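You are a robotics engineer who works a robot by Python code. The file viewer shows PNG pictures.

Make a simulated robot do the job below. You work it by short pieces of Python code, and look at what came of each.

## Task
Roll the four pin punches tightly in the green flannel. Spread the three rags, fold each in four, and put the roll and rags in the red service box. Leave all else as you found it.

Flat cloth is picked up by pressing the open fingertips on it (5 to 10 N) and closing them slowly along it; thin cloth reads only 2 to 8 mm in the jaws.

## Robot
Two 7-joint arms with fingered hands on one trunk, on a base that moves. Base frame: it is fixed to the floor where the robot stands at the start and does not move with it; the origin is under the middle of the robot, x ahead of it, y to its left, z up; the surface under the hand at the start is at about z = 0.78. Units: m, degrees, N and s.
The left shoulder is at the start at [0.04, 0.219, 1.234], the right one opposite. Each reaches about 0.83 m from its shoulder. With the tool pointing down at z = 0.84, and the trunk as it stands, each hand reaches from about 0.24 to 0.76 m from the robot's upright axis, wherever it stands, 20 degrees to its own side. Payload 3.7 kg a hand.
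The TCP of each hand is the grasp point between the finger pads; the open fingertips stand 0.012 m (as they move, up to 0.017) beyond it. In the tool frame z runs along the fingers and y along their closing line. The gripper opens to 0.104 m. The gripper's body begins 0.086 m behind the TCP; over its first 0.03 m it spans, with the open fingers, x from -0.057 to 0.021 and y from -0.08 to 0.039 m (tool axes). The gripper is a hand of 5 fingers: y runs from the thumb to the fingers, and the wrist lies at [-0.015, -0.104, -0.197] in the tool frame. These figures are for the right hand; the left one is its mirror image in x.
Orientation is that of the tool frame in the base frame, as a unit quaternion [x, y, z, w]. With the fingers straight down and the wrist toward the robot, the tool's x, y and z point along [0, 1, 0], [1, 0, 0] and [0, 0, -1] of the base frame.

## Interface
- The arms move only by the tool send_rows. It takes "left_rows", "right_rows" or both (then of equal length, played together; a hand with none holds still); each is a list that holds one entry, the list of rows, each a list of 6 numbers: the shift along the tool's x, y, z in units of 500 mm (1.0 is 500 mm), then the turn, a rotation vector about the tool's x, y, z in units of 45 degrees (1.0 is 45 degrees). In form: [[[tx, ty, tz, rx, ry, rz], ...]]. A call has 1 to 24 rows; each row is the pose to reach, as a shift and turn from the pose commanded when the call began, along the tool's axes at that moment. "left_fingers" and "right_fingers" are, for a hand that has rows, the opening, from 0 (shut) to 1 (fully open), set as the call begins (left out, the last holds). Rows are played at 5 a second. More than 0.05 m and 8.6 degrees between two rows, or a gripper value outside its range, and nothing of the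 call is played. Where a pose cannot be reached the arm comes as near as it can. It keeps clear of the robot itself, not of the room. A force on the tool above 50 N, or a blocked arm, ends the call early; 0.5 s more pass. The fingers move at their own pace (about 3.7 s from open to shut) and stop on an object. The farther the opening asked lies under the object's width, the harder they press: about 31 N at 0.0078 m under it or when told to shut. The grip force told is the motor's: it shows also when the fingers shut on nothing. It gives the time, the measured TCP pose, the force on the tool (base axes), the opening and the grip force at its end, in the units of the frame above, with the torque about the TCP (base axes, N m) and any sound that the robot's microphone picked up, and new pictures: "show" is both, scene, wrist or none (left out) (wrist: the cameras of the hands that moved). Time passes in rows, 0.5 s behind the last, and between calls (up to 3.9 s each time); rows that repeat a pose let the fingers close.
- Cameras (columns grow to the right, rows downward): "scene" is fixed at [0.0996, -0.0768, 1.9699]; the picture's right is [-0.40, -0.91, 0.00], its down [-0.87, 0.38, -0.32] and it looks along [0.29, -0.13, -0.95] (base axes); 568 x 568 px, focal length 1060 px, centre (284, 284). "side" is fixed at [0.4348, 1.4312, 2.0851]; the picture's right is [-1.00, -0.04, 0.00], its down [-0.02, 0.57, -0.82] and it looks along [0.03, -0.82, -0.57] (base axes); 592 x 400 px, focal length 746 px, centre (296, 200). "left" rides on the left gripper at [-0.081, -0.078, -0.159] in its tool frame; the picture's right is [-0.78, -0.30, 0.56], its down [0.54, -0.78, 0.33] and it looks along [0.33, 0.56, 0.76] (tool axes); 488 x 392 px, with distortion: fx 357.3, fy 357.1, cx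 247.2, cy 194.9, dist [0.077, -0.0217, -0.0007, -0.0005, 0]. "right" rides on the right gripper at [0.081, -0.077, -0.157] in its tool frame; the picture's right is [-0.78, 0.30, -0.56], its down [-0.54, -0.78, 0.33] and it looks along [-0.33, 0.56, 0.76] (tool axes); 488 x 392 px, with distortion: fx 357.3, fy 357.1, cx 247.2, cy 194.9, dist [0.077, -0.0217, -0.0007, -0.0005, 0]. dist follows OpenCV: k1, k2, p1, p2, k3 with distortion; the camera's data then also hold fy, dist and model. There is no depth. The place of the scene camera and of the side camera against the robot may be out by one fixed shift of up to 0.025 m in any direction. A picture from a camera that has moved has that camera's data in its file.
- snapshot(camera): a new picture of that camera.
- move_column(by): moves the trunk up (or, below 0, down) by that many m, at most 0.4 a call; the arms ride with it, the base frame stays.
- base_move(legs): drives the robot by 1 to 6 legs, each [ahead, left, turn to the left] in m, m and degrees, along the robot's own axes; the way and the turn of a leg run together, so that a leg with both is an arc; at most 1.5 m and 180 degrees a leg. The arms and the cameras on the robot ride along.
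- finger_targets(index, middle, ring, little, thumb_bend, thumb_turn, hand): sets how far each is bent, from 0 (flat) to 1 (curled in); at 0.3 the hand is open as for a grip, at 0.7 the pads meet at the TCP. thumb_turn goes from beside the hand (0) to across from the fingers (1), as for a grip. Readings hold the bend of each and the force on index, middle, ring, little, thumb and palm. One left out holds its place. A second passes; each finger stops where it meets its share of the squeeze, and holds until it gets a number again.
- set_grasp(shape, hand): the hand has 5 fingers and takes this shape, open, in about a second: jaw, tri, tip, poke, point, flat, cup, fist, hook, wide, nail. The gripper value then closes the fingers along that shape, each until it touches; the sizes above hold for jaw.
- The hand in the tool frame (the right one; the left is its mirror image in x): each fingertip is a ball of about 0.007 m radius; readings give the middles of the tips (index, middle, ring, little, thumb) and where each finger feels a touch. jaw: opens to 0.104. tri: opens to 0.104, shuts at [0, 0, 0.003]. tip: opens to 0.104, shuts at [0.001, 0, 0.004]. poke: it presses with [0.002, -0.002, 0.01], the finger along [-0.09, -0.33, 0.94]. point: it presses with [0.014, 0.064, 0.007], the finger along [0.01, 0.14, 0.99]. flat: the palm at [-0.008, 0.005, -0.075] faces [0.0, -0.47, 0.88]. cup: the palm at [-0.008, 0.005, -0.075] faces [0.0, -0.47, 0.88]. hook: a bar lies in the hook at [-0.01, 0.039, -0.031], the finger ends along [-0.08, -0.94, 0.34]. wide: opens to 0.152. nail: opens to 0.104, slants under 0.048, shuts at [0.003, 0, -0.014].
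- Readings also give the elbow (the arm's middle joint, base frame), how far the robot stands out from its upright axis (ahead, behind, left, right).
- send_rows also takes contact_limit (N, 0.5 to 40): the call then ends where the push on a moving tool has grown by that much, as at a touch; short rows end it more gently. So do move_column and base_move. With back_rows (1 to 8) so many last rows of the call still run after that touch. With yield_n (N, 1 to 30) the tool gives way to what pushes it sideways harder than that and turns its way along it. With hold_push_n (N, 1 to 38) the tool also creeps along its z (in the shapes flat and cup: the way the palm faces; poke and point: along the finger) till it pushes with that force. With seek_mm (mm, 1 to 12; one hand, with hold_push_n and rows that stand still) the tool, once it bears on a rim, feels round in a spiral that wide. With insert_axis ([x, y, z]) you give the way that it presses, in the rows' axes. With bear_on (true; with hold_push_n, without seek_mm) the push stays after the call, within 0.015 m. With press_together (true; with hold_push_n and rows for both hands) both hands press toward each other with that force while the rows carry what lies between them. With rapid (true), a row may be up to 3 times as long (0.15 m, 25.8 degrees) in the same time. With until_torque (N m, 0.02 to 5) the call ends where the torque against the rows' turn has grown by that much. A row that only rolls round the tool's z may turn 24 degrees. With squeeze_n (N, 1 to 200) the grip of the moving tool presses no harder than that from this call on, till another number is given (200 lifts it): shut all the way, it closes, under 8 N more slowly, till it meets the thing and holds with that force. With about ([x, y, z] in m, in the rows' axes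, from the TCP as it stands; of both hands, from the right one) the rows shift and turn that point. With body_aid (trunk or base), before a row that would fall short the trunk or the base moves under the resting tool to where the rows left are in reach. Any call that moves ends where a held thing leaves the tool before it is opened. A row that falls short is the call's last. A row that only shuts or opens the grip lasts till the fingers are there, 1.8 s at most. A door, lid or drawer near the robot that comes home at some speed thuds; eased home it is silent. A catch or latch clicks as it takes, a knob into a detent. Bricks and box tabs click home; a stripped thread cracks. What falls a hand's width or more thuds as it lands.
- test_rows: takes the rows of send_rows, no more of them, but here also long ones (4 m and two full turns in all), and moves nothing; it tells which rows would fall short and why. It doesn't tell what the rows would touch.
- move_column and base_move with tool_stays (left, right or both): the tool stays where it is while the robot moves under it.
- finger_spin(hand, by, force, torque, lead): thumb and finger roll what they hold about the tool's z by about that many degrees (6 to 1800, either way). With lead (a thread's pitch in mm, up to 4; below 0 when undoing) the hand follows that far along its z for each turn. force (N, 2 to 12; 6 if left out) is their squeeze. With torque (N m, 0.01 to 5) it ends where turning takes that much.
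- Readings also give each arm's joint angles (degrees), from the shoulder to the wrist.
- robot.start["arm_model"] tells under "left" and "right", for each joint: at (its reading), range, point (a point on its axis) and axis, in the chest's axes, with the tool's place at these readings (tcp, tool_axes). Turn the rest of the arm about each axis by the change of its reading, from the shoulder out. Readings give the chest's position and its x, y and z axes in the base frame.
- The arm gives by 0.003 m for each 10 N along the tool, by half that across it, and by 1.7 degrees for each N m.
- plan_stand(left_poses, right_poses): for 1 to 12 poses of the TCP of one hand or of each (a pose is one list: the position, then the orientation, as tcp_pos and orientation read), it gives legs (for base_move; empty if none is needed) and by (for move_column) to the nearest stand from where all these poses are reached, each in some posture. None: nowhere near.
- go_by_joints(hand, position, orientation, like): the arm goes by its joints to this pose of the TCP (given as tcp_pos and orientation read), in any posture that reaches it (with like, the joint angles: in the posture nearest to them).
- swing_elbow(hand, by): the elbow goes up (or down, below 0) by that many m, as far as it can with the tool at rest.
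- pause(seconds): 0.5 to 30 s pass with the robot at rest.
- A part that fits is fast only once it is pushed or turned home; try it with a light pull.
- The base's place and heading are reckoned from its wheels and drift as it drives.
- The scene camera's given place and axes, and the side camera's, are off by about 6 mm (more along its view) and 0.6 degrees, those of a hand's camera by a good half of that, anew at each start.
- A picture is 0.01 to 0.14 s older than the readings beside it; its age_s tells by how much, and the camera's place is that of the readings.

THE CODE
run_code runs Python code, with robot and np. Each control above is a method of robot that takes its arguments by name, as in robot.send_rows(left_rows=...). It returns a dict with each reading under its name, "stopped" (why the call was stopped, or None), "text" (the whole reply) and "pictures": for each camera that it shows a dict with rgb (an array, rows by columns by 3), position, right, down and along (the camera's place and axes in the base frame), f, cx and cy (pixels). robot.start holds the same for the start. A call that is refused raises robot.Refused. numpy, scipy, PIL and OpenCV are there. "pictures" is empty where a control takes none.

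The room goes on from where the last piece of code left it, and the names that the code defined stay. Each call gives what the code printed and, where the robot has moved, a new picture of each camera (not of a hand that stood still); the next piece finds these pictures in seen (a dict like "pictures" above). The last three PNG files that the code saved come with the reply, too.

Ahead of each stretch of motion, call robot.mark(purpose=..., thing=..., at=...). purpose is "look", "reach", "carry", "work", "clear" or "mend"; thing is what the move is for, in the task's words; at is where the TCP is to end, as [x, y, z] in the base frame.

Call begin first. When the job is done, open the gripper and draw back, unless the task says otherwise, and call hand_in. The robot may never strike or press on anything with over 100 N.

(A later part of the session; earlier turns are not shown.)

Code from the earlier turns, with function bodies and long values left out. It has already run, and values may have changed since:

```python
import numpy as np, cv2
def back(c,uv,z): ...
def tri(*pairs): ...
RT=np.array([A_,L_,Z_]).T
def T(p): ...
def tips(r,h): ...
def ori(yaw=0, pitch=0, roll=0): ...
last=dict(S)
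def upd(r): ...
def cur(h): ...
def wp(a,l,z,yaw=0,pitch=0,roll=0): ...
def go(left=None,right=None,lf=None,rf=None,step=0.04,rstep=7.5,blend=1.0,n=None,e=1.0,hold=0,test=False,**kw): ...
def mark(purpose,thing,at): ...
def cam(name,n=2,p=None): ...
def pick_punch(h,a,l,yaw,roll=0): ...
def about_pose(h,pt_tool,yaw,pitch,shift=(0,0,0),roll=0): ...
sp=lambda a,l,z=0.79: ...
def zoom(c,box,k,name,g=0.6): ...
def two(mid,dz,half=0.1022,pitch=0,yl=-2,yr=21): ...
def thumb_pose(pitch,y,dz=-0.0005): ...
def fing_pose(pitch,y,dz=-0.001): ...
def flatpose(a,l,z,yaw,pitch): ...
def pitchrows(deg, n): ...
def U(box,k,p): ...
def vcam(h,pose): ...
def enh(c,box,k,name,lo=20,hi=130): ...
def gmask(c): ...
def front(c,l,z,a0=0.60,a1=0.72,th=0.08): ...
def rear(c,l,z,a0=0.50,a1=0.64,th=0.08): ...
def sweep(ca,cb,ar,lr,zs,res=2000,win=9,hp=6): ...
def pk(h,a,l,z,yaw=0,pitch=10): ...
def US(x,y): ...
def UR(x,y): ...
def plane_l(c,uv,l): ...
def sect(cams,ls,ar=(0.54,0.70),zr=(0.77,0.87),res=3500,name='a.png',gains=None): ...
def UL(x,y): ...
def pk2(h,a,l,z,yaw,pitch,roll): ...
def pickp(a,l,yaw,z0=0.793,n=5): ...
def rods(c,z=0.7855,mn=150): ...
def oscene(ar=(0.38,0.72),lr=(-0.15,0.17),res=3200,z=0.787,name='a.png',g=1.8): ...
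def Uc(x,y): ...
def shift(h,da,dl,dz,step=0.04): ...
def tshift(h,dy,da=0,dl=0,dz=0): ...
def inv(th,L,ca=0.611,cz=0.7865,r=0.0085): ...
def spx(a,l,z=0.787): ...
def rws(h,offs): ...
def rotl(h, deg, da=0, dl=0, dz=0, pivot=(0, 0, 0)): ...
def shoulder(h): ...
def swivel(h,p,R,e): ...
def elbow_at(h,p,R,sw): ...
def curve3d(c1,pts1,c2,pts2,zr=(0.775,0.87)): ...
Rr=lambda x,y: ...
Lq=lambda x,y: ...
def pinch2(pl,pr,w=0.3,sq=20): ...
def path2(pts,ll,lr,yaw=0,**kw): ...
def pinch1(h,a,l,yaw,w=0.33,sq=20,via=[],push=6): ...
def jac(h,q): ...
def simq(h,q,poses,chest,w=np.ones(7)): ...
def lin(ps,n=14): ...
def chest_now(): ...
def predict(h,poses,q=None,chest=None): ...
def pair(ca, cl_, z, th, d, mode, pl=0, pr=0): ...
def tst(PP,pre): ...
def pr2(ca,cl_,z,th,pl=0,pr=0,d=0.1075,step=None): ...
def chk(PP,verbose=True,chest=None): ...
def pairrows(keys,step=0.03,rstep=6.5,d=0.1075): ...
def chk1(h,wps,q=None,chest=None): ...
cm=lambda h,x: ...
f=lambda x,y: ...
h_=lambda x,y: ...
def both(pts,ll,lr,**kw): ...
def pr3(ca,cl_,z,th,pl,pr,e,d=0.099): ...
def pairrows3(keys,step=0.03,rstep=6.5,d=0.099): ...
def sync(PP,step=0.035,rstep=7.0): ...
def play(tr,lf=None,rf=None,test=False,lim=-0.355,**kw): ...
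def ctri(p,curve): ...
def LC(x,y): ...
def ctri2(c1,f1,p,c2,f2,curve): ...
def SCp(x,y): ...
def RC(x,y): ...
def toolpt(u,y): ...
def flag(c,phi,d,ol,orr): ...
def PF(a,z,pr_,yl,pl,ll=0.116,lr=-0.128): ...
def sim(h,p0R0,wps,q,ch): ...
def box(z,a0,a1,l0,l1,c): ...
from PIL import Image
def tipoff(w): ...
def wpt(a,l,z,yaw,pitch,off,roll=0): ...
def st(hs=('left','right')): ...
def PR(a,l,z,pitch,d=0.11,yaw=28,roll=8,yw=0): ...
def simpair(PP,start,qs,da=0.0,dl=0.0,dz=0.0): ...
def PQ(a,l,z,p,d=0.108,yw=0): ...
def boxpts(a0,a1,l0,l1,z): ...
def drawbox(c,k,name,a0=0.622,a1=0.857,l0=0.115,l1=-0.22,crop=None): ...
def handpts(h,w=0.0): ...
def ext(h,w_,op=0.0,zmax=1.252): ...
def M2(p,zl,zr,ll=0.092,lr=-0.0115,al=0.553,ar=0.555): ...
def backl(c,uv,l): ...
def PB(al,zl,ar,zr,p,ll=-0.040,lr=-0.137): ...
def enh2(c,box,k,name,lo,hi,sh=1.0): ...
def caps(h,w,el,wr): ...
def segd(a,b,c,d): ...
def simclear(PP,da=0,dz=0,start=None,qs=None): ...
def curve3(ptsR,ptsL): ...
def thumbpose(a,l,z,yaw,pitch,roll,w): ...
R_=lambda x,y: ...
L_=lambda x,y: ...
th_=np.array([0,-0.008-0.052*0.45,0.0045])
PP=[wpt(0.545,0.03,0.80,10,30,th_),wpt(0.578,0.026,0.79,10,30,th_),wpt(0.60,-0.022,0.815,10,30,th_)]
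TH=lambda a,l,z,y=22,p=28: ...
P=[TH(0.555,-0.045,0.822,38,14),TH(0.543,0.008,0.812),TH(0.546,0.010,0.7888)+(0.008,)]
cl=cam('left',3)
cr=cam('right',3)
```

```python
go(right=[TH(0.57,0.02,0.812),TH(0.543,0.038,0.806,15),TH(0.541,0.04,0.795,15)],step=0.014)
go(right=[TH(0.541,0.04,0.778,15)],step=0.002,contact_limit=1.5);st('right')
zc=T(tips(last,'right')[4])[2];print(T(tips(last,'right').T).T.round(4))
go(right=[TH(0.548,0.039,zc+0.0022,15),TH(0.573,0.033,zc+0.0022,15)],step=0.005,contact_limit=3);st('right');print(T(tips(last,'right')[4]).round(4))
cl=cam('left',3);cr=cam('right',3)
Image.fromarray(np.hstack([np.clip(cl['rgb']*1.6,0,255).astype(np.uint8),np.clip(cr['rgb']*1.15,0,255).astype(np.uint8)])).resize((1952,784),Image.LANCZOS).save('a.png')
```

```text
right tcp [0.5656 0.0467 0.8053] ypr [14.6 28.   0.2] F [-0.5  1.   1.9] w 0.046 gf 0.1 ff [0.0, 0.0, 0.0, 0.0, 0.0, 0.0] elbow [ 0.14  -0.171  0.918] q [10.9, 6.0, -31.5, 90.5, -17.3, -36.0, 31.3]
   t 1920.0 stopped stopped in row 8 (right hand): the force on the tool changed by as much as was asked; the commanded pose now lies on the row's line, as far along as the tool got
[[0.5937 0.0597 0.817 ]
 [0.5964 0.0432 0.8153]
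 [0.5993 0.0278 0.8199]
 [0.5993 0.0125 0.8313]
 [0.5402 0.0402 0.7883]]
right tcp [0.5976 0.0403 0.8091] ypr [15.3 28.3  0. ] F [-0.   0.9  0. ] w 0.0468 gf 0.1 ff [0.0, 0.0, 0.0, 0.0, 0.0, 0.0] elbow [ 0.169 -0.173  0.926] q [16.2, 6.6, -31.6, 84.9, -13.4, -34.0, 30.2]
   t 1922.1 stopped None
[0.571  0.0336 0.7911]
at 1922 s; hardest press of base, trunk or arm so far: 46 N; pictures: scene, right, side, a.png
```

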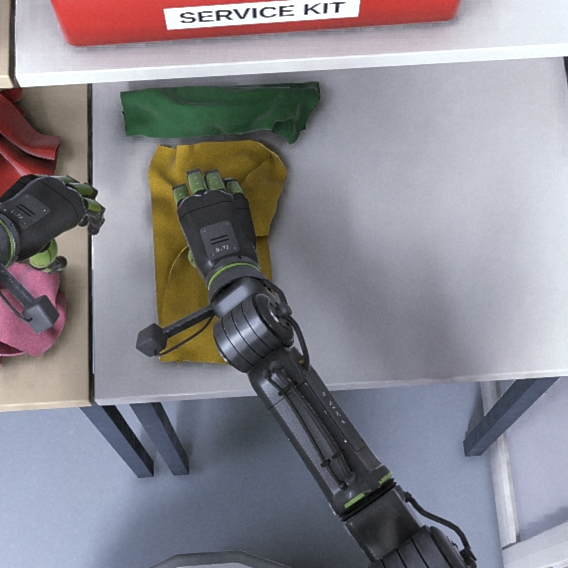

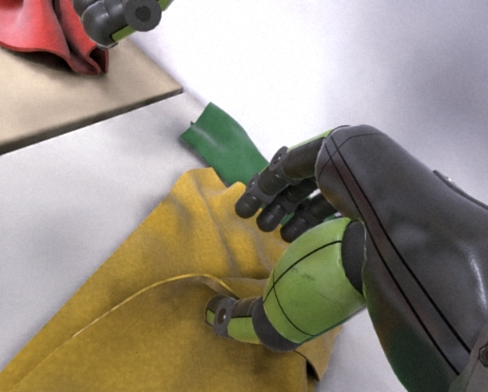

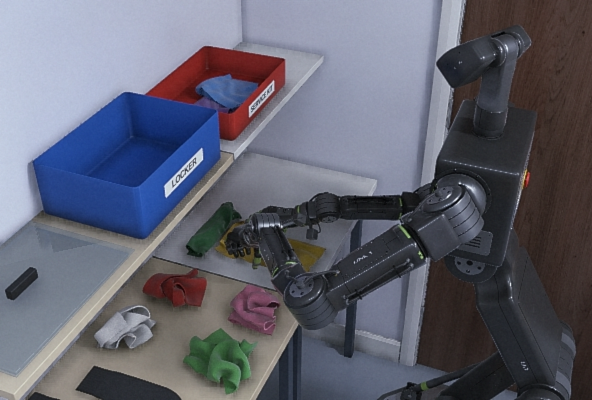

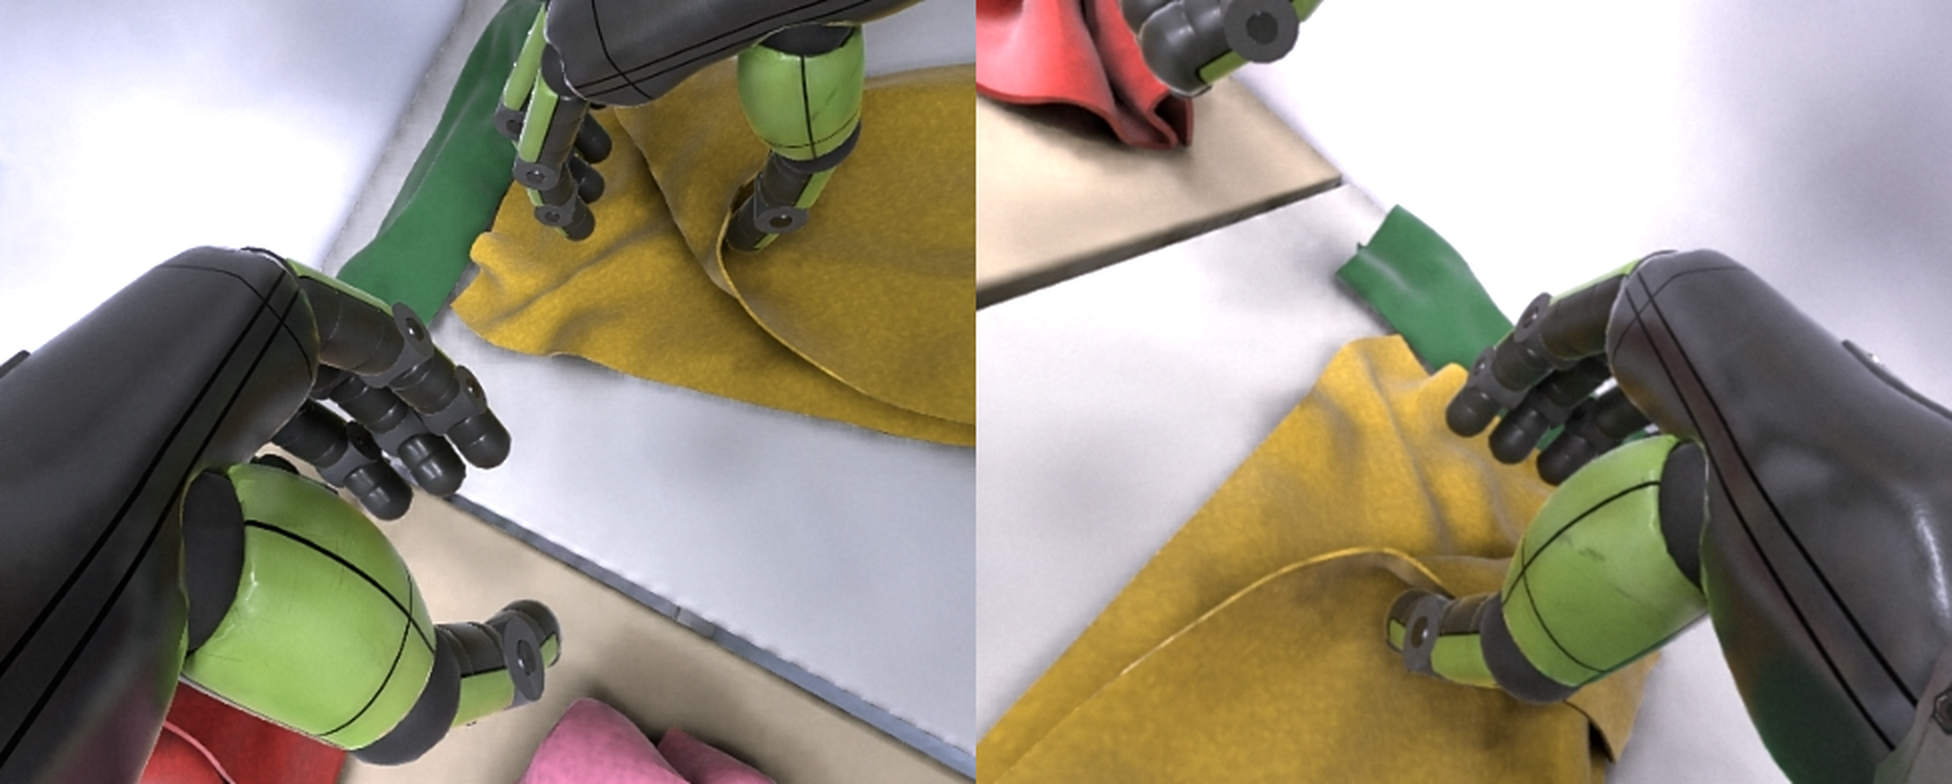

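```python
go(right=[TH(0.583,0.021,0.791,12),TH(0.593,0.002,0.794,8),TH(0.598,-0.012,0.804,5)],step=0.005,contact_limit=3);st('right');print(T(tips(last,'right')[4]).round(4))
cl=cam('left',3);cr=cam('right',3)
Image.fromarray(np.hstack([np.clip(cl['rgb']*1.6,0,255).astype(np.uint8),np.clip(cr['rgb']*1.15,0,255).astype(np.uint8)])).resize((1952,784),Image.LANCZOS).save('a.png')
```

```text
right tcp [ 0.6235 -0.0101  0.8229] ypr [ 5.  28.  -0.3] F [-0.1  0.9 -0.1] w 0.0468 gf 0.1 ff [0.0, 0.1, 0.0, 0.0, 0.1, 0.0] elbow [ 0.19  -0.197  0.938] q [20.6, 11.0, -34.4, 84.8, -20.7, -41.7, 45.9]
   t 1925.2 stopped None
[ 0.596  -0.012   0.8051]
at 1925 s; hardest press of base, trunk or arm so far: 46 N; pictures: scene, right, side, a.png
```

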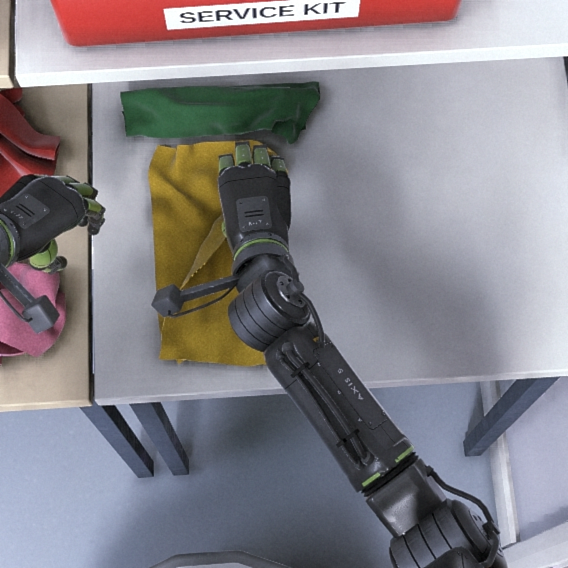

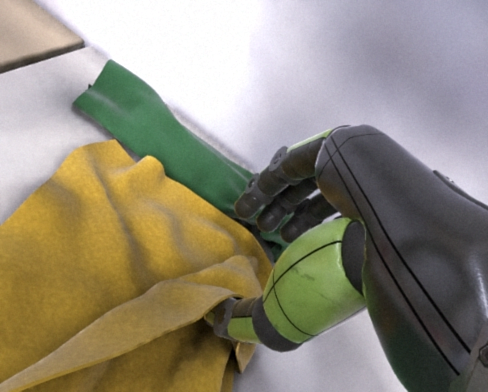

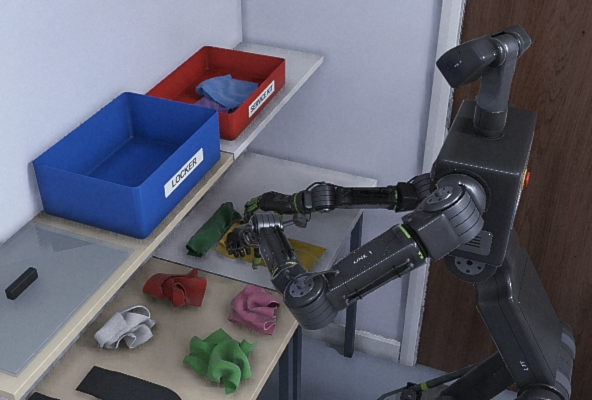

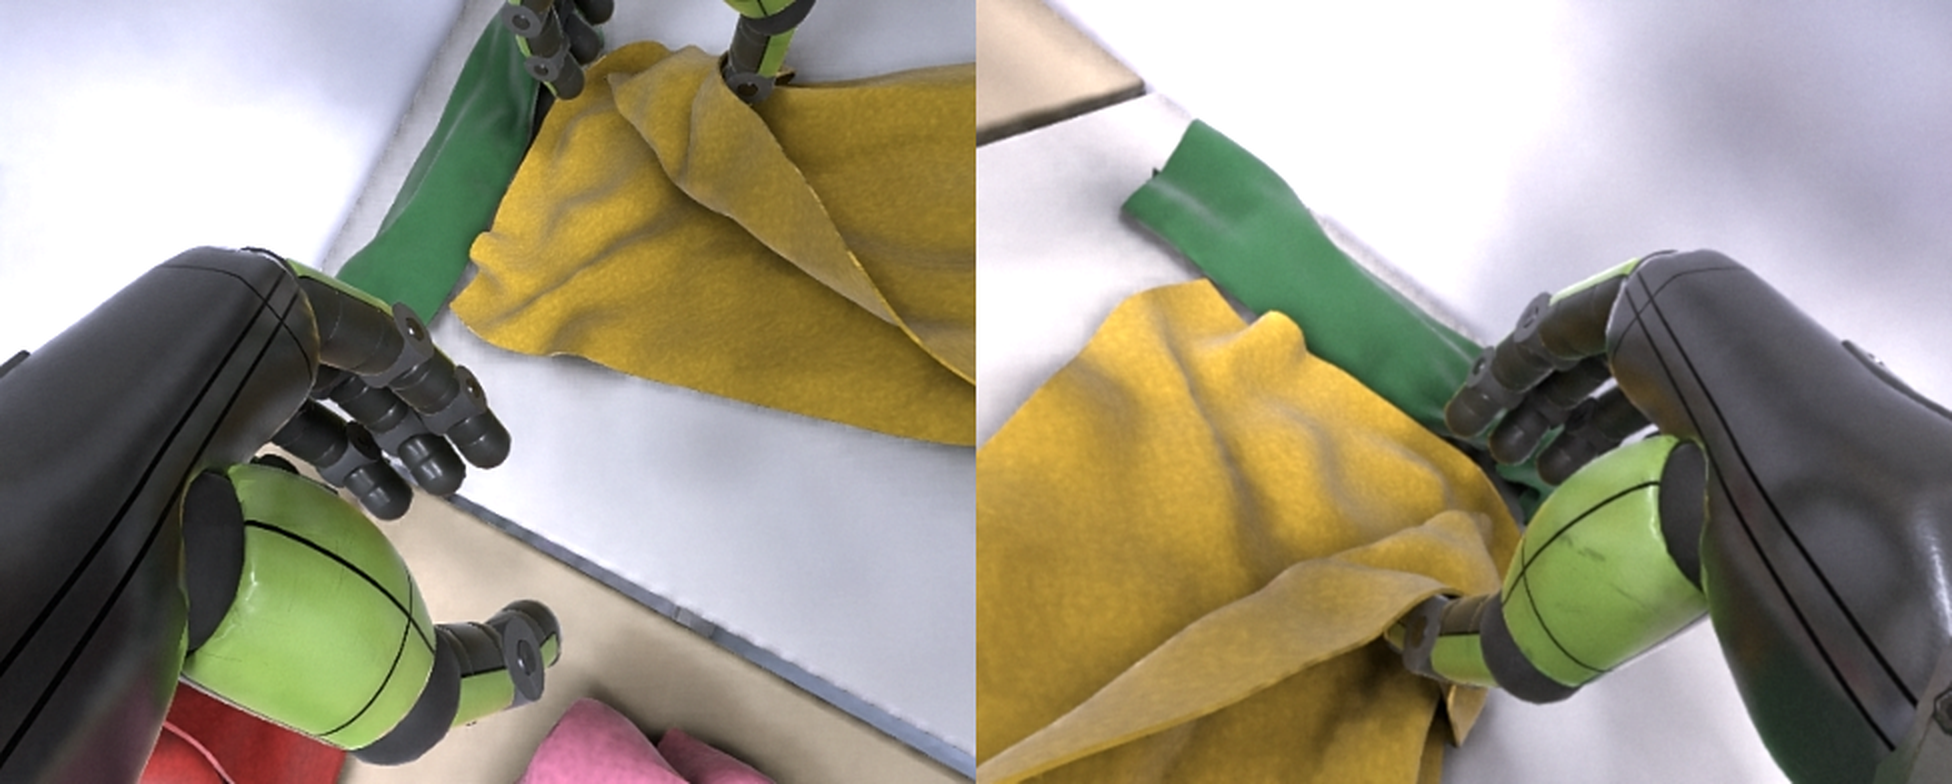

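```python
cl=cam('left',8);cr=cam('right',8)
enh2(cr,(170,250,300,392),7,'a.png',20,200,0.6)
enh2(cl,(290,0,440,120),7,'b.png',10,120,0.6)
p,e=tri((cr,((1460-976)/2,745/2)),(cl,(795/2,73/2)));print(T(p).round(4),np.round(e,4))
```

```text
[ 0.5843 -0.0417  0.7934] [0.0021 0.0021]
at 1925 s; hardest press of base, trunk or arm so far: 46 N; pictures: a.png, b.png
```

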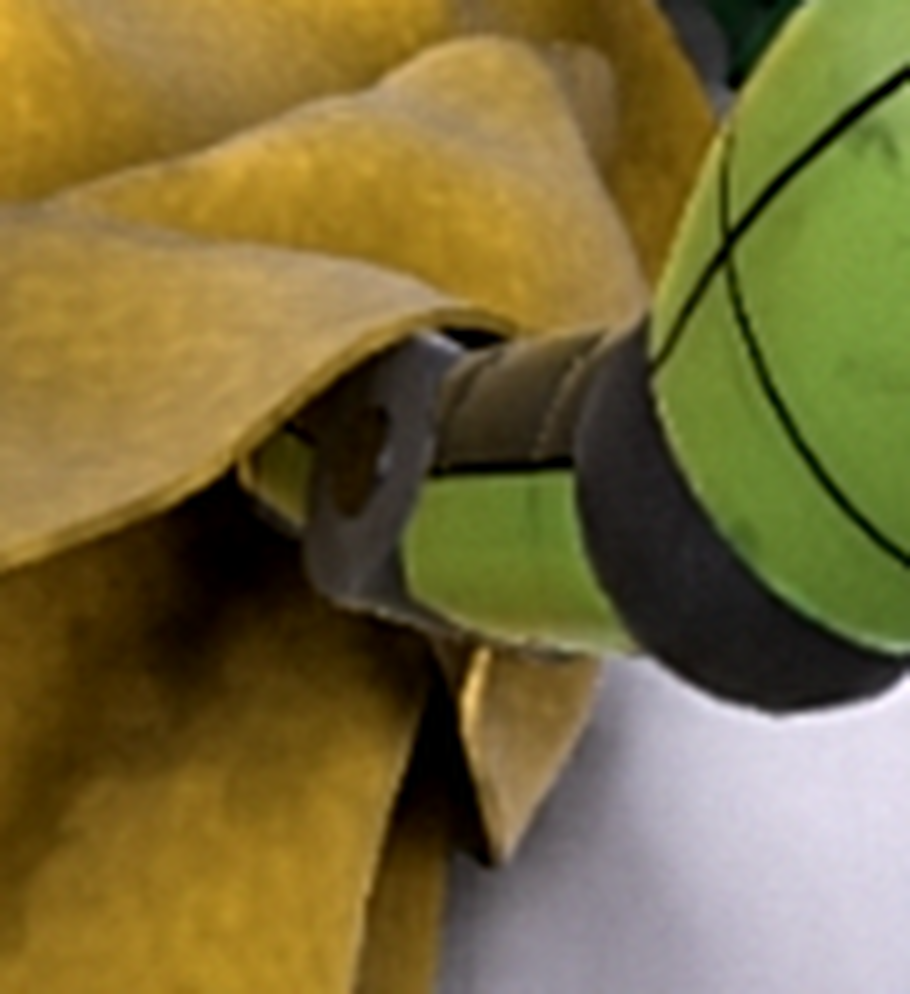

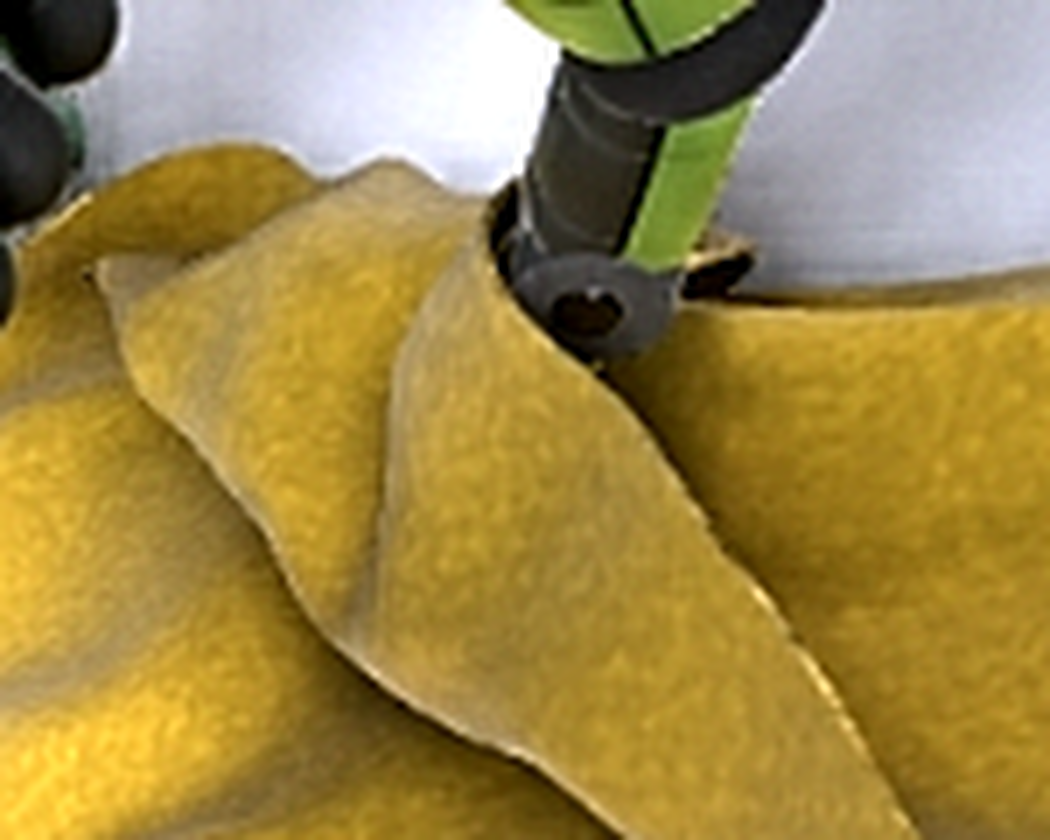

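```python
sh=[0.003,0.006,0.009,0.012,0.015,0.018,0.020,0.021,0.021,0.021,0.021]
upd(robot.send_rows(right_rows=[[[0,-s/0.5,0,0,0,0] for s in sh]],right_fingers=0.0,squeeze_n=21));st('right')
cr=cam('right',2);im0=cr['rgb']
go(right=[wp(0.603,-0.018,0.835,10,22,0),wp(0.596,-0.05,0.835,22,14,0)],step=0.012);st('right')
cl=cam('left',3);cr=cam('right',3);cs=cam('scene',3)
Image.fromarray(np.hstack([im0,cr['rgb']])).resize((1952,784),Image.LANCZOS).save('a.png')
Image.fromarray(np.clip(cl['rgb']*1.6,0,255).astype(np.uint8)).resize((976,784),Image.LANCZOS).save('b.png')
```

```text
right tcp [ 0.6048 -0.0116  0.8129] ypr [ 5.  28.  -0.3] F [-0.   1.3  0.1] w 0.0 gf 20.7 ff [0.0, 0.0, 0.0, 0.0, 0.0, 0.0] elbow [ 0.172 -0.2    0.931] q [17.1, 11.5, -34.0, 87.4, -22.9, -41.4, 46.7]
   t 1927.7 stopped None
right tcp [ 0.5958 -0.0507  0.835 ] ypr [21.9 14.   0.5] F [-0.   0.9 -0.1] w 0.0 gf 21.3 ff [0.1, 0.0, 0.0, 0.0, 0.0, 0.0] elbow [ 0.222 -0.291  0.989] q [30.4, 29.5, -42.5, 91.0, 24.6, -46.8, 21.8]
   t 1929.7 stopped None
at 1930 s; hardest press of base, trunk or arm so far: 46 N; pictures: scene, right, side, a.png, b.png
```

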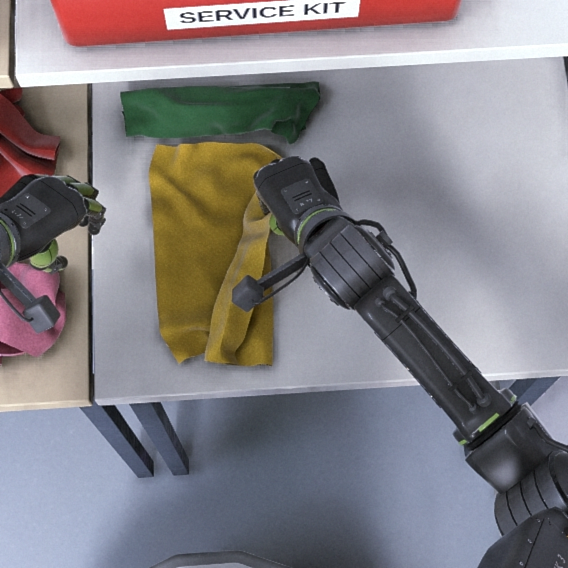

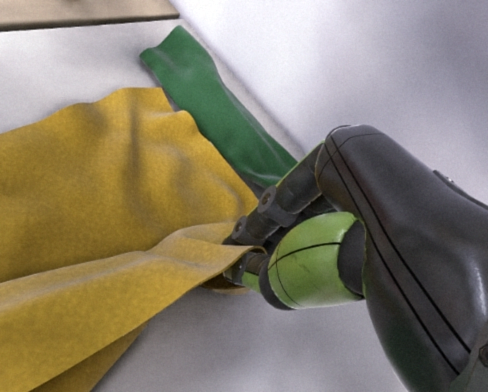

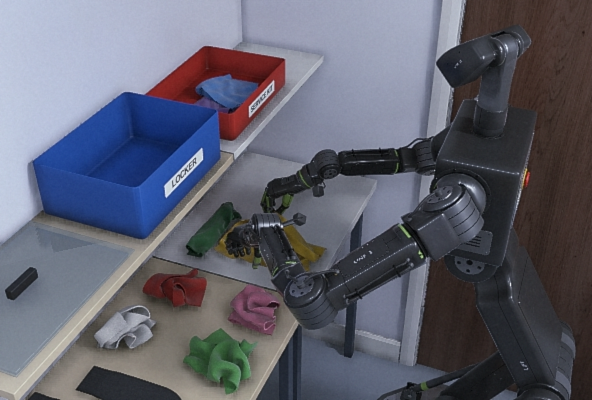

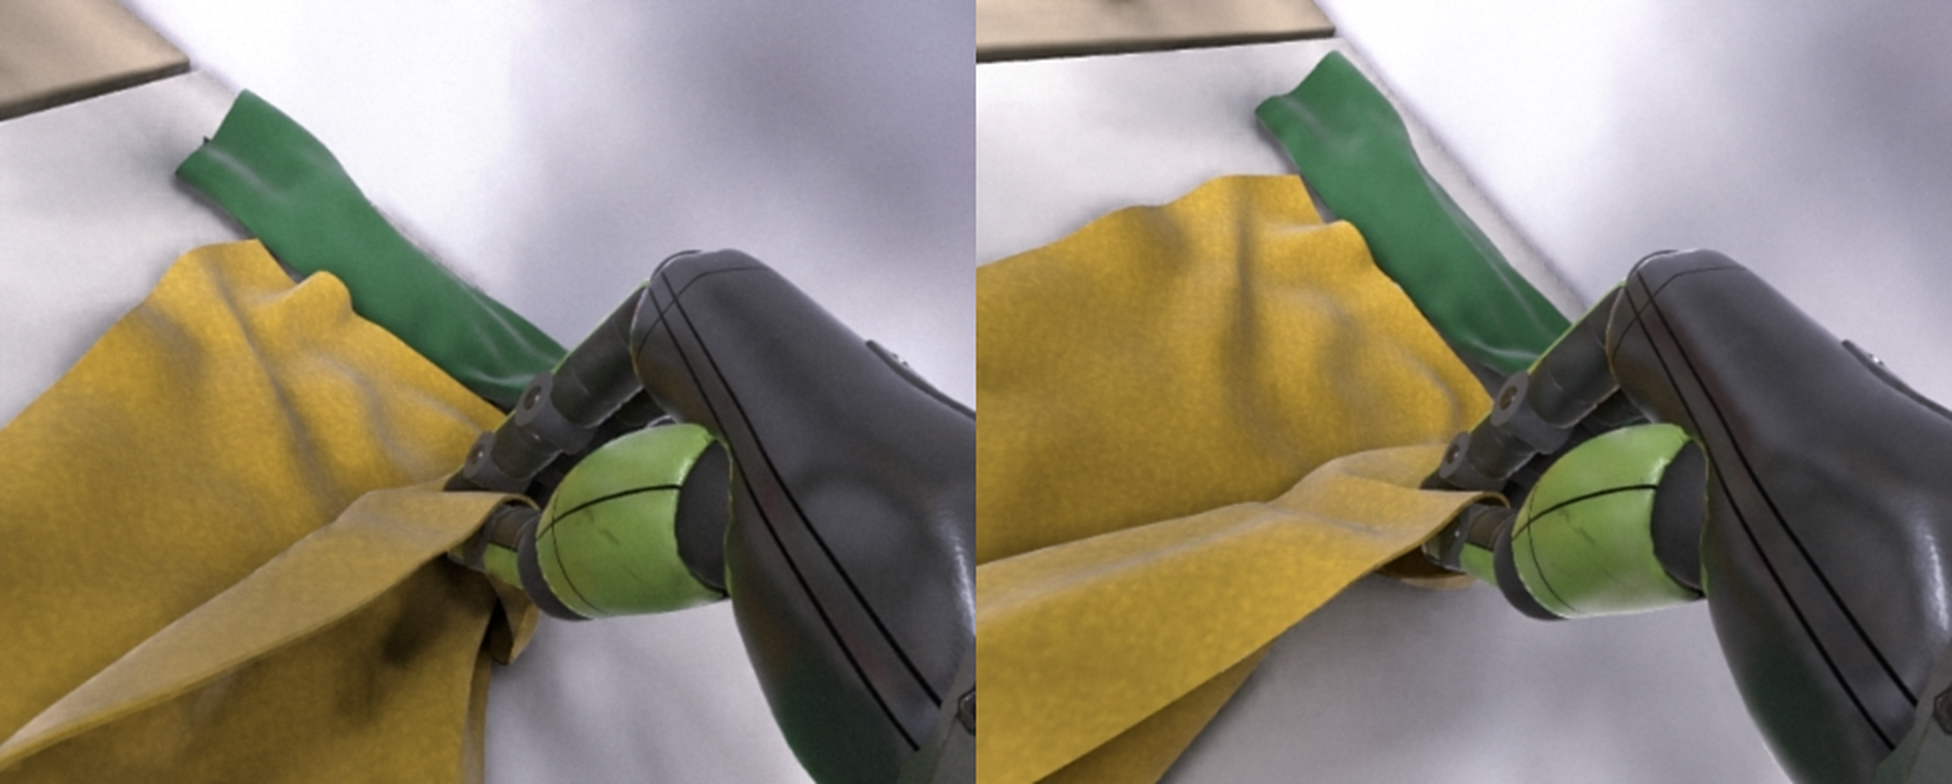

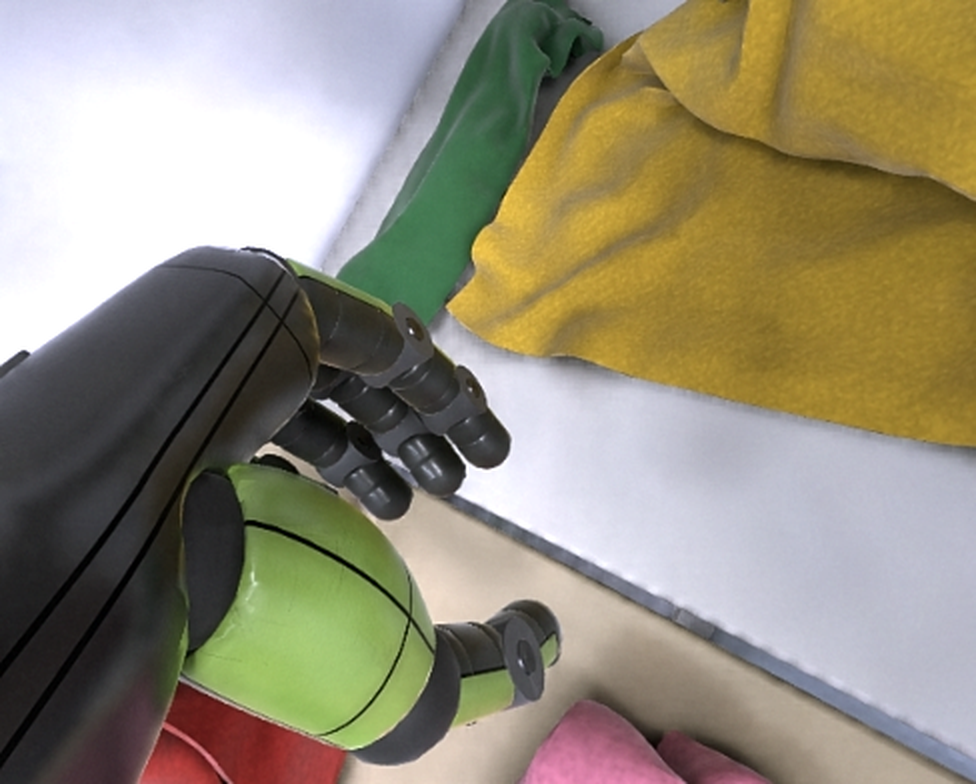

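```python
import linecache
cs=cam('scene',2); cl=cam('left',2); cr=cam('right',2); cd=cam('side',2)
print(cur('left'),cur('right'))
import inspect
```

```text
(array([ 0.5818, -0.0391,  0.869 ]), array([[ 0.8666,  0.4963,  0.0519],
       [ 0.499 , -0.8616, -0.0936],
       [-0.0017,  0.107 , -0.9943]])) (array([ 0.5412, -0.2543,  0.835 ]), array([[-0.0294,  0.97  ,  0.2412],
       [ 0.9995,  0.0267,  0.0147],
       [ 0.0078,  0.2415, -0.9704]]))
at 1930 s; hardest press of base, trunk or arm so far: 46 N; pictures: none, as the robot has not moved
```

```python
oscene((0.38,0.82),(-0.17,0.2),2600,0.787,'a.png',1.6)
Image.fromarray(cv2.resize(cl['rgb'],None,fx=2.2,fy=2.2,interpolation=cv2.INTER_CUBIC)).save('b.png')
Image.fromarray(cv2.resize(cr['rgb'],None,fx=2.2,fy=2.2,interpolation=cv2.INTER_CUBIC)).save('c.png')
```

```text
at 1930 s; hardest press of base, trunk or arm so far: 46 N; pictures: a.png, b.png, c.png
```

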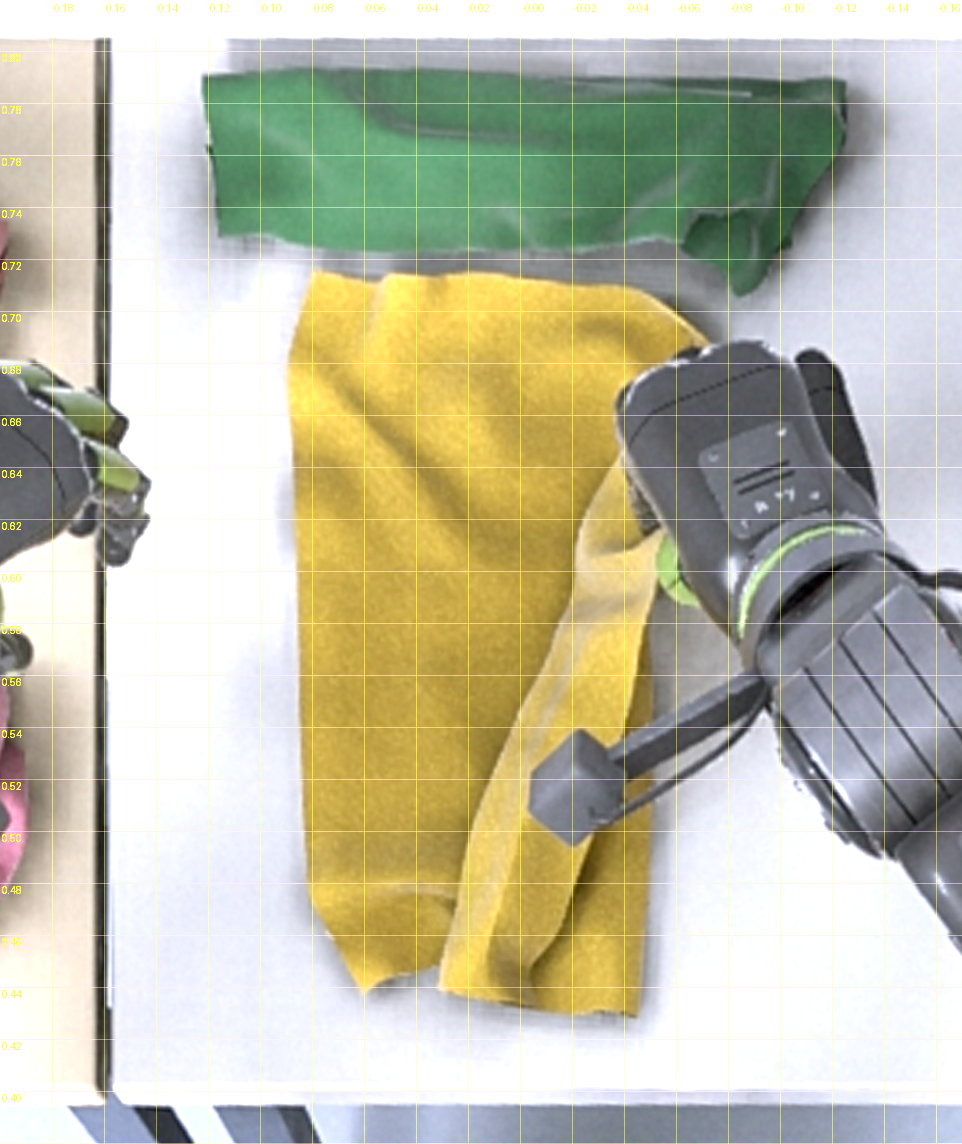

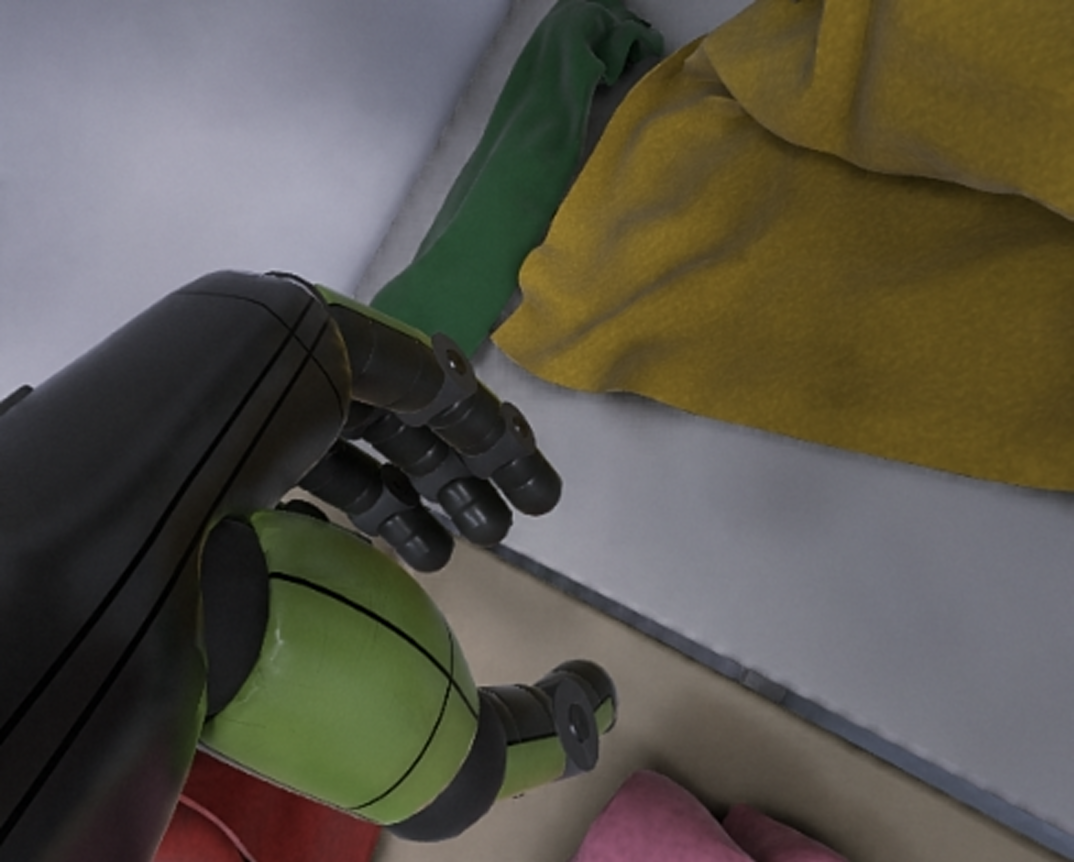

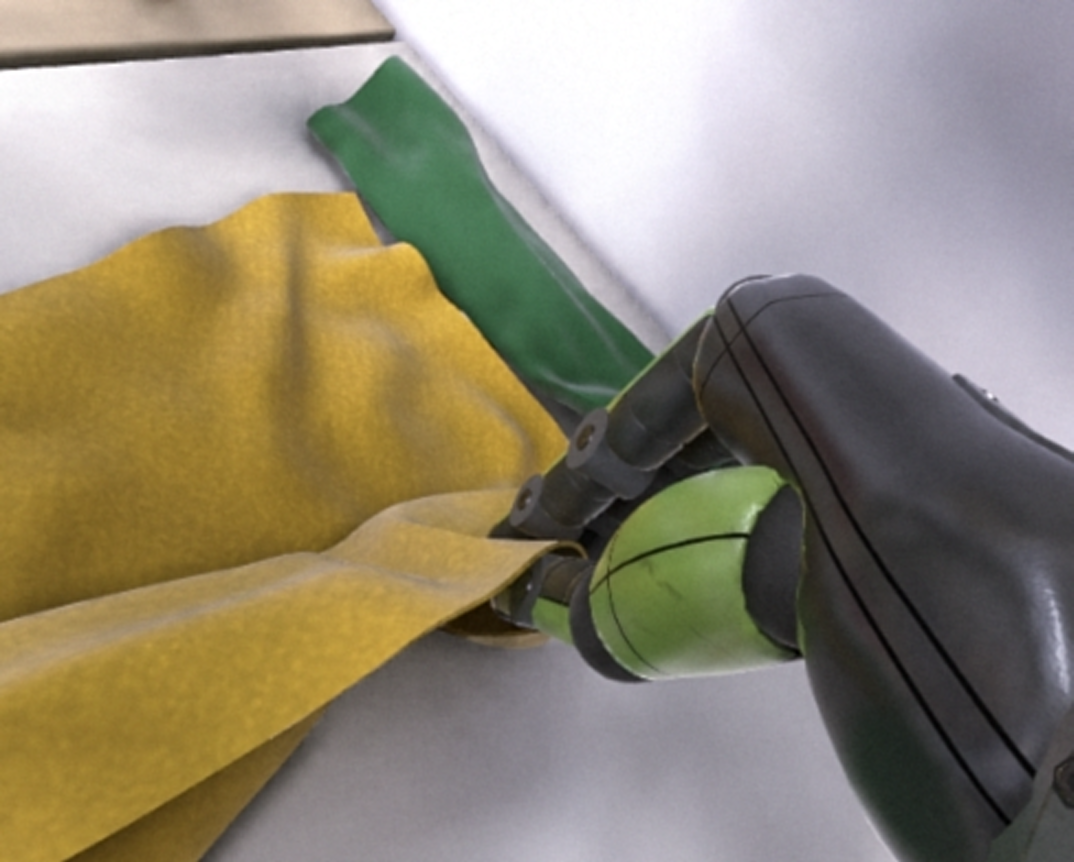

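```python
P=[wp(0.62,-0.048,0.865,45,8),wp(0.648,-0.03,0.888,70,2),wp(0.66,0.02,0.875,85,-6),wp(0.664,0.06,0.835,92,-14),wp(0.664,0.075,0.805,95,-18)]
try: print(chk1('right',P))
except Exception as e: print(e)
```

```text
right [ 0.62  -0.048  0.865] [ 48.  31. -52.  75.  65. -48. -17.] elbow [ 0.282 -0.295  1.048] min l -0.301 wrist [ 0.538 -0.151  1.046] mg 52.0
right [ 0.648 -0.03   0.888] [ 63.  18. -53.  45.  85. -66. -57.] elbow [ 0.344 -0.225  1.096] min l -0.295 wrist [ 0.624 -0.14   1.081] mg 41.0
right [0.66  0.02  0.875] [ 73.  -2. -56.  11.  85. -72. -80.] elbow [ 0.37  -0.116  1.146] min l -0.225 wrist [ 0.653 -0.072  1.082] mg 9.0
right [0.664 0.06  0.835] [ 72.  -5. -59.  11.  82. -72. -79.] elbow [ 0.365 -0.096  1.139] min l -0.113 wrist [ 0.643 -0.034  1.068] mg 9.0
right [0.664 0.075 0.805] [ 71.  -8. -62.  11.  79. -71. -79.] elbow [ 0.361 -0.083  1.131] min l -0.092 wrist [ 0.633 -0.009  1.053] mg 9.0
None
at 1930 s; hardest press of base, trunk or arm so far: 46 N; pictures: none, as the robot has not moved
```

```python
print(T(chest_now()[0]))
Lw=[wp(0.53,0.17,0.869,-40,6),wp(0.50,0.17,0.869,-45,6),wp(0.48,0.17,0.869,-50,6),wp(0.48,0.17,0.869,-50,6),wp(0.48,0.17,0.869,-50,6)]
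P=[wp(0.62,-0.048,0.865,45,10),wp(0.648,-0.03,0.885,65,5,8),wp(0.66,0.02,0.875,78,-4,10),wp(0.664,0.06,0.835,85,-12,10),wp(0.664,0.075,0.805,88,-16,10)]
for dz in (0,-0.06,-0.12):
    print(dz);simclear(list(zip(Lw,P)),0,dz)
print(ori(80,0,10)[:,2]@RT)
```

```text
[0.0227 0.0687 1.2247]
0
l [0.53  0.17  0.869] el [0.26 0.49 1.08] wr [0.44 0.26 1.05] mg 44 q4 | r [ 0.62  -0.048  0.865] el [ 0.28 -0.3   1.05] wr [ 0.53 -0.16  1.04] mg 52 q2 |  clear 0.147 fing-fing
l [0.5   0.17  0.869] el [0.25 0.5  1.09] wr [0.42 0.27 1.05] mg 39 q4 | r [ 0.648 -0.03   0.885] el [ 0.35 -0.21  1.1 ] wr [ 0.64 -0.16  1.07] mg 33 q4 |  clear 0.163 fing-fing
l [0.48  0.17  0.869] el [0.24 0.51 1.09] wr [0.41 0.27 1.05] mg 36 q4 | r [0.66  0.02  0.875] el [ 0.37 -0.12  1.15] wr [ 0.65 -0.1   1.07] mg 4 q4 |  clear 0.136 fing-fing
l [0.48  0.17  0.869] el [0.24 0.51 1.09] wr [0.41 0.27 1.05] mg 36 q4 | r [0.664 0.06  0.835] el [ 0.37 -0.1   1.15] wr [ 0.65 -0.06  1.07] mg 4 q4 |  clear 0.119 fing-fing
l [0.48  0.17  0.869] el [0.24 0.51 1.09] wr [0.41 0.27 1.05] mg 36 q4 | r [0.664 0.075 0.805] el [ 0.36 -0.09  1.14] wr [ 0.64 -0.04  1.06] mg 4 q4 |  clear 0.107 fing-cam
-0.06
l [0.53  0.17  0.869] el [0.27 0.5  1.05] wr [0.44 0.26 1.05] mg 39 q4 | r [ 0.62  -0.048  0.865] el [ 0.28 -0.3   1.  ] wr [ 0.53 -0.16  1.04] mg 46 q4 |  clear 0.147 fing-fing
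l [0.5   0.17  0.869] el [0.26 0.51 1.05] wr [0.42 0.27 1.05] mg 34 q4 | r [ 0.648 -0.03   0.885] el [ 0.35 -0.23  1.05] wr [ 0.64 -0.16  1.07] mg 40 q2 |  clear 0.163 fing-fing
l [0.48  0.17  0.869] el [0.25 0.52 1.05] wr [0.41 0.27 1.05] mg 31 q4 | r [0.66  0.02  0.875] el [ 0.38 -0.11  1.12] wr [ 0.67 -0.09  1.07] mg 2 q4 |  clear 0.136 fing-fing
l [0.48  0.17  0.869] el [0.25 0.52 1.05] wr [0.41 0.27 1.05] mg 31 q4 | r [0.664 0.06  0.835] el [ 0.37 -0.09  1.12] wr [ 0.66 -0.06  1.06] mg 2 q4 |  clear 0.119 fing-fing
l [0.48  0.17  0.869] el [0.25 0.52 1.05] wr [0.41 0.27 1.05] mg 31 q4 | r [0.664 0.075 0.805] el [ 0.37 -0.08  1.11] wr [ 0.65 -0.03  1.05] mg 2 q4 |  clear 0.107 fing-cam
-0.12
l [0.53  0.17  0.869] el [0.28 0.5  1.01] wr [0.44 0.26 1.05] mg 36 q4 | r [ 0.62  -0.048  0.865] el [ 0.3  -0.3   0.95] wr [ 0.53 -0.16  1.04] mg 41 q4 |  clear 0.147 fing-fing
l [0.5   0.17  0.869] el [0.26 0.51 1.02] wr [0.42 0.27 1.05] mg 30 q4 | r [ 0.648 -0.03   0.885] el [ 0.36 -0.23  1.01] wr [ 0.64 -0.16  1.07] mg 35 q6 |  clear 0.163 fing-fing
l [0.48  0.17  0.869] el [0.26 0.52 1.02] wr [0.41 0.27 1.05] mg 28 q4 | r [0.66  0.02  0.875] el [ 0.38 -0.13  1.08] wr [ 0.67 -0.09  1.07] mg 10 q4 |  clear 0.136 fing-fing
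l [0.48  0.17  0.869] el [0.26 0.52 1.02] wr [0.41 0.27 1.05] mg 28 q4 | r [0.664 0.06  0.835] el [ 0.38 -0.11  1.07] wr [ 0.67 -0.05  1.06] mg 10 q4 |  clear 0.119 fing-fing
l [0.48  0.17  0.869] el [0.26 0.52 1.02] wr [0.41 0.27 1.05] mg 28 q4 | r [0.664 0.075 0.805] el [ 0.37 -0.09  1.07] wr [ 0.66 -0.03  1.05] mg 10 q4 |  clear 0.107 fing-cam
[-0.171   0.0302 -0.9848]
at 1930 s; hardest press of base, trunk or arm so far: 46 N; pictures: none, as the robot has not moved
```

```python
P=[wp(0.62,-0.048,0.865,45,10,-8),wp(0.648,-0.03,0.885,65,3,-16),wp(0.66,0.02,0.875,78,-5,-20),wp(0.664,0.06,0.835,85,-12,-20),wp(0.664,0.075,0.805,88,-16,-20)]
for dz in (0,-0.06):
    print(dz);simclear(list(zip(Lw,P)),0,dz)
```

```text
0
l [0.53  0.17  0.869] el [0.26 0.49 1.08] wr [0.44 0.26 1.05] mg 44 q4 | r [ 0.62  -0.048  0.865] el [ 0.27 -0.3   1.04] wr [ 0.51 -0.14  1.04] mg 52 q2 |  clear 0.139 fing-fing
l [0.5   0.17  0.869] el [0.25 0.5  1.09] wr [0.42 0.27 1.05] mg 39 q4 | r [ 0.648 -0.03   0.885] el [ 0.31 -0.27  1.07] wr [ 0.56 -0.12  1.07] mg 49 q2 |  clear 0.139 fing-fing
l [0.48  0.17  0.869] el [0.24 0.51 1.09] wr [0.41 0.27 1.05] mg 36 q4 | r [0.66  0.02  0.875] el [ 0.34 -0.21  1.09] wr [ 0.59 -0.05  1.07] mg 38 q2 |  clear 0.109 fing-fing
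l [0.48  0.17  0.869] el [0.24 0.51 1.09] wr [0.41 0.27 1.05] mg 36 q4 | r [0.664 0.06  0.835] el [ 0.35 -0.14  1.09] wr [0.61 0.   1.04] mg 25 q2 |  clear 0.079 fing-palm
l [0.48  0.17  0.869] el [0.24 0.51 1.09] wr [0.41 0.27 1.05] mg 36 q4 | r [0.664 0.075 0.805] el [ 0.35 -0.07  1.11] wr [0.61 0.03 1.02] mg 13 q4 |  clear 0.062 fing-cam
-0.06
l [0.53  0.17  0.869] el [0.27 0.5  1.05] wr [0.44 0.26 1.05] mg 39 q4 | r [ 0.62  -0.048  0.865] el [ 0.28 -0.31  0.99] wr [ 0.51 -0.14  1.04] mg 46 q4 |  clear 0.139 fing-fing
l [0.5   0.17  0.869] el [0.26 0.51 1.05] wr [0.42 0.27 1.05] mg 34 q4 | r [ 0.648 -0.03   0.885] el [ 0.32 -0.27  1.03] wr [ 0.56 -0.12  1.07] mg 50 q2 |  clear 0.139 fing-fing
l [0.48  0.17  0.869] el [0.25 0.52 1.05] wr [0.41 0.27 1.05] mg 31 q4 | r [0.66  0.02  0.875] el [ 0.35 -0.22  1.04] wr [ 0.59 -0.05  1.07] mg 39 q2 |  clear 0.109 fing-fing
l [0.48  0.17  0.869] el [0.25 0.52 1.05] wr [0.41 0.27 1.05] mg 31 q4 | r [0.664 0.06  0.835] el [ 0.36 -0.16  1.05] wr [0.61 0.   1.04] mg 28 q2 |  clear 0.079 fing-palm
l [0.48  0.17  0.869] el [0.25 0.52 1.05] wr [0.41 0.27 1.05] mg 31 q4 | r [0.664 0.075 0.805] el [ 0.36 -0.12  1.05] wr [0.61 0.03 1.02] mg 22 q2 |  clear 0.062 fing-cam
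at 1930 s; hardest press of base, trunk or arm so far: 46 N; pictures: none, as the robot has not moved
```

```python
mark('mend','yellow rag: lay the upper layer back on the lower one',[0.664,0.075,0.805])
tr=sync(list(zip([wp(0.53,0.17,0.869,-35,6),wp(0.50,0.175,0.869,-35,6)],P[:2])),0.015,6)
play(tr,test='q');play(tr);st()
def look3(ar=(0.38,0.82),lr=(-0.17,0.2),z=0.787):
    global cs,cl,cr
    cs=cam('scene',2); cl=cam('left',3); cr=cam('right',3)
    oscene(ar,lr,2400,z,'a.png',1.6)
    Image.fromarray(cv2.resize(np.clip(cl['rgb']*1.5,0,255).astype(np.uint8),None,fx=2.2,fy=2.2,interpolation=cv2.INTER_CUBIC)).save('b.png')
    Image.fromarray(cv2.resize(cr['rgb'],None,fx=2.2,fy=2.2,interpolation=cv2.INTER_CUBIC)).save('c.png')
look3()
```

```text
left n 9 elbow l min 0.474 max 0.500 zmin 1.074 zmax 1.082 amax 0.273 wrist l min 0.254 q end [ 50.  44. -72. 108.  39. -50.  32.] margin [114.  61.  74.  36. 113.  65. 140.]
right n 9 elbow l min -0.302 max -0.272 zmin 0.996 zmax 1.074 amax 0.314 wrist l min -0.134 q end [ 56.  27. -59.  70.  67. -50. -38.] margin [ 98.  50.  88.  55.  97.  65. 134.]
left tcp [0.5003 0.1755 0.8685] ypr [-35.1   5.8   0.1] F [-0.1 -0.3  0. ] w 0.0385 gf 0.0 ff [0.0, 0.0, 0.0, 0.0, 0.0, 0.0] elbow [0.238 0.5   1.073] q [49.4, 44.3, -71.1, 108.8, 38.8, -50.3, 31.8]
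right tcp [ 0.6487 -0.0299  0.8851] ypr [ 65.    2.7 -16.3] F [-0.3  0.9 -0.3] w 0.0 gf 21.0 ff [0.0, 0.0, 0.1, 0.1, 0.0, 0.0] elbow [ 0.314 -0.274  1.074] q [56.7, 27.1, -59.1, 70.9, 66.1, -50.5, -37.0]
   t 1931.9 stopped None
at 1932 s; hardest press of base, trunk or arm so far: 46 N; pictures: scene, right, left, side, a.png, b.png, c.png
```

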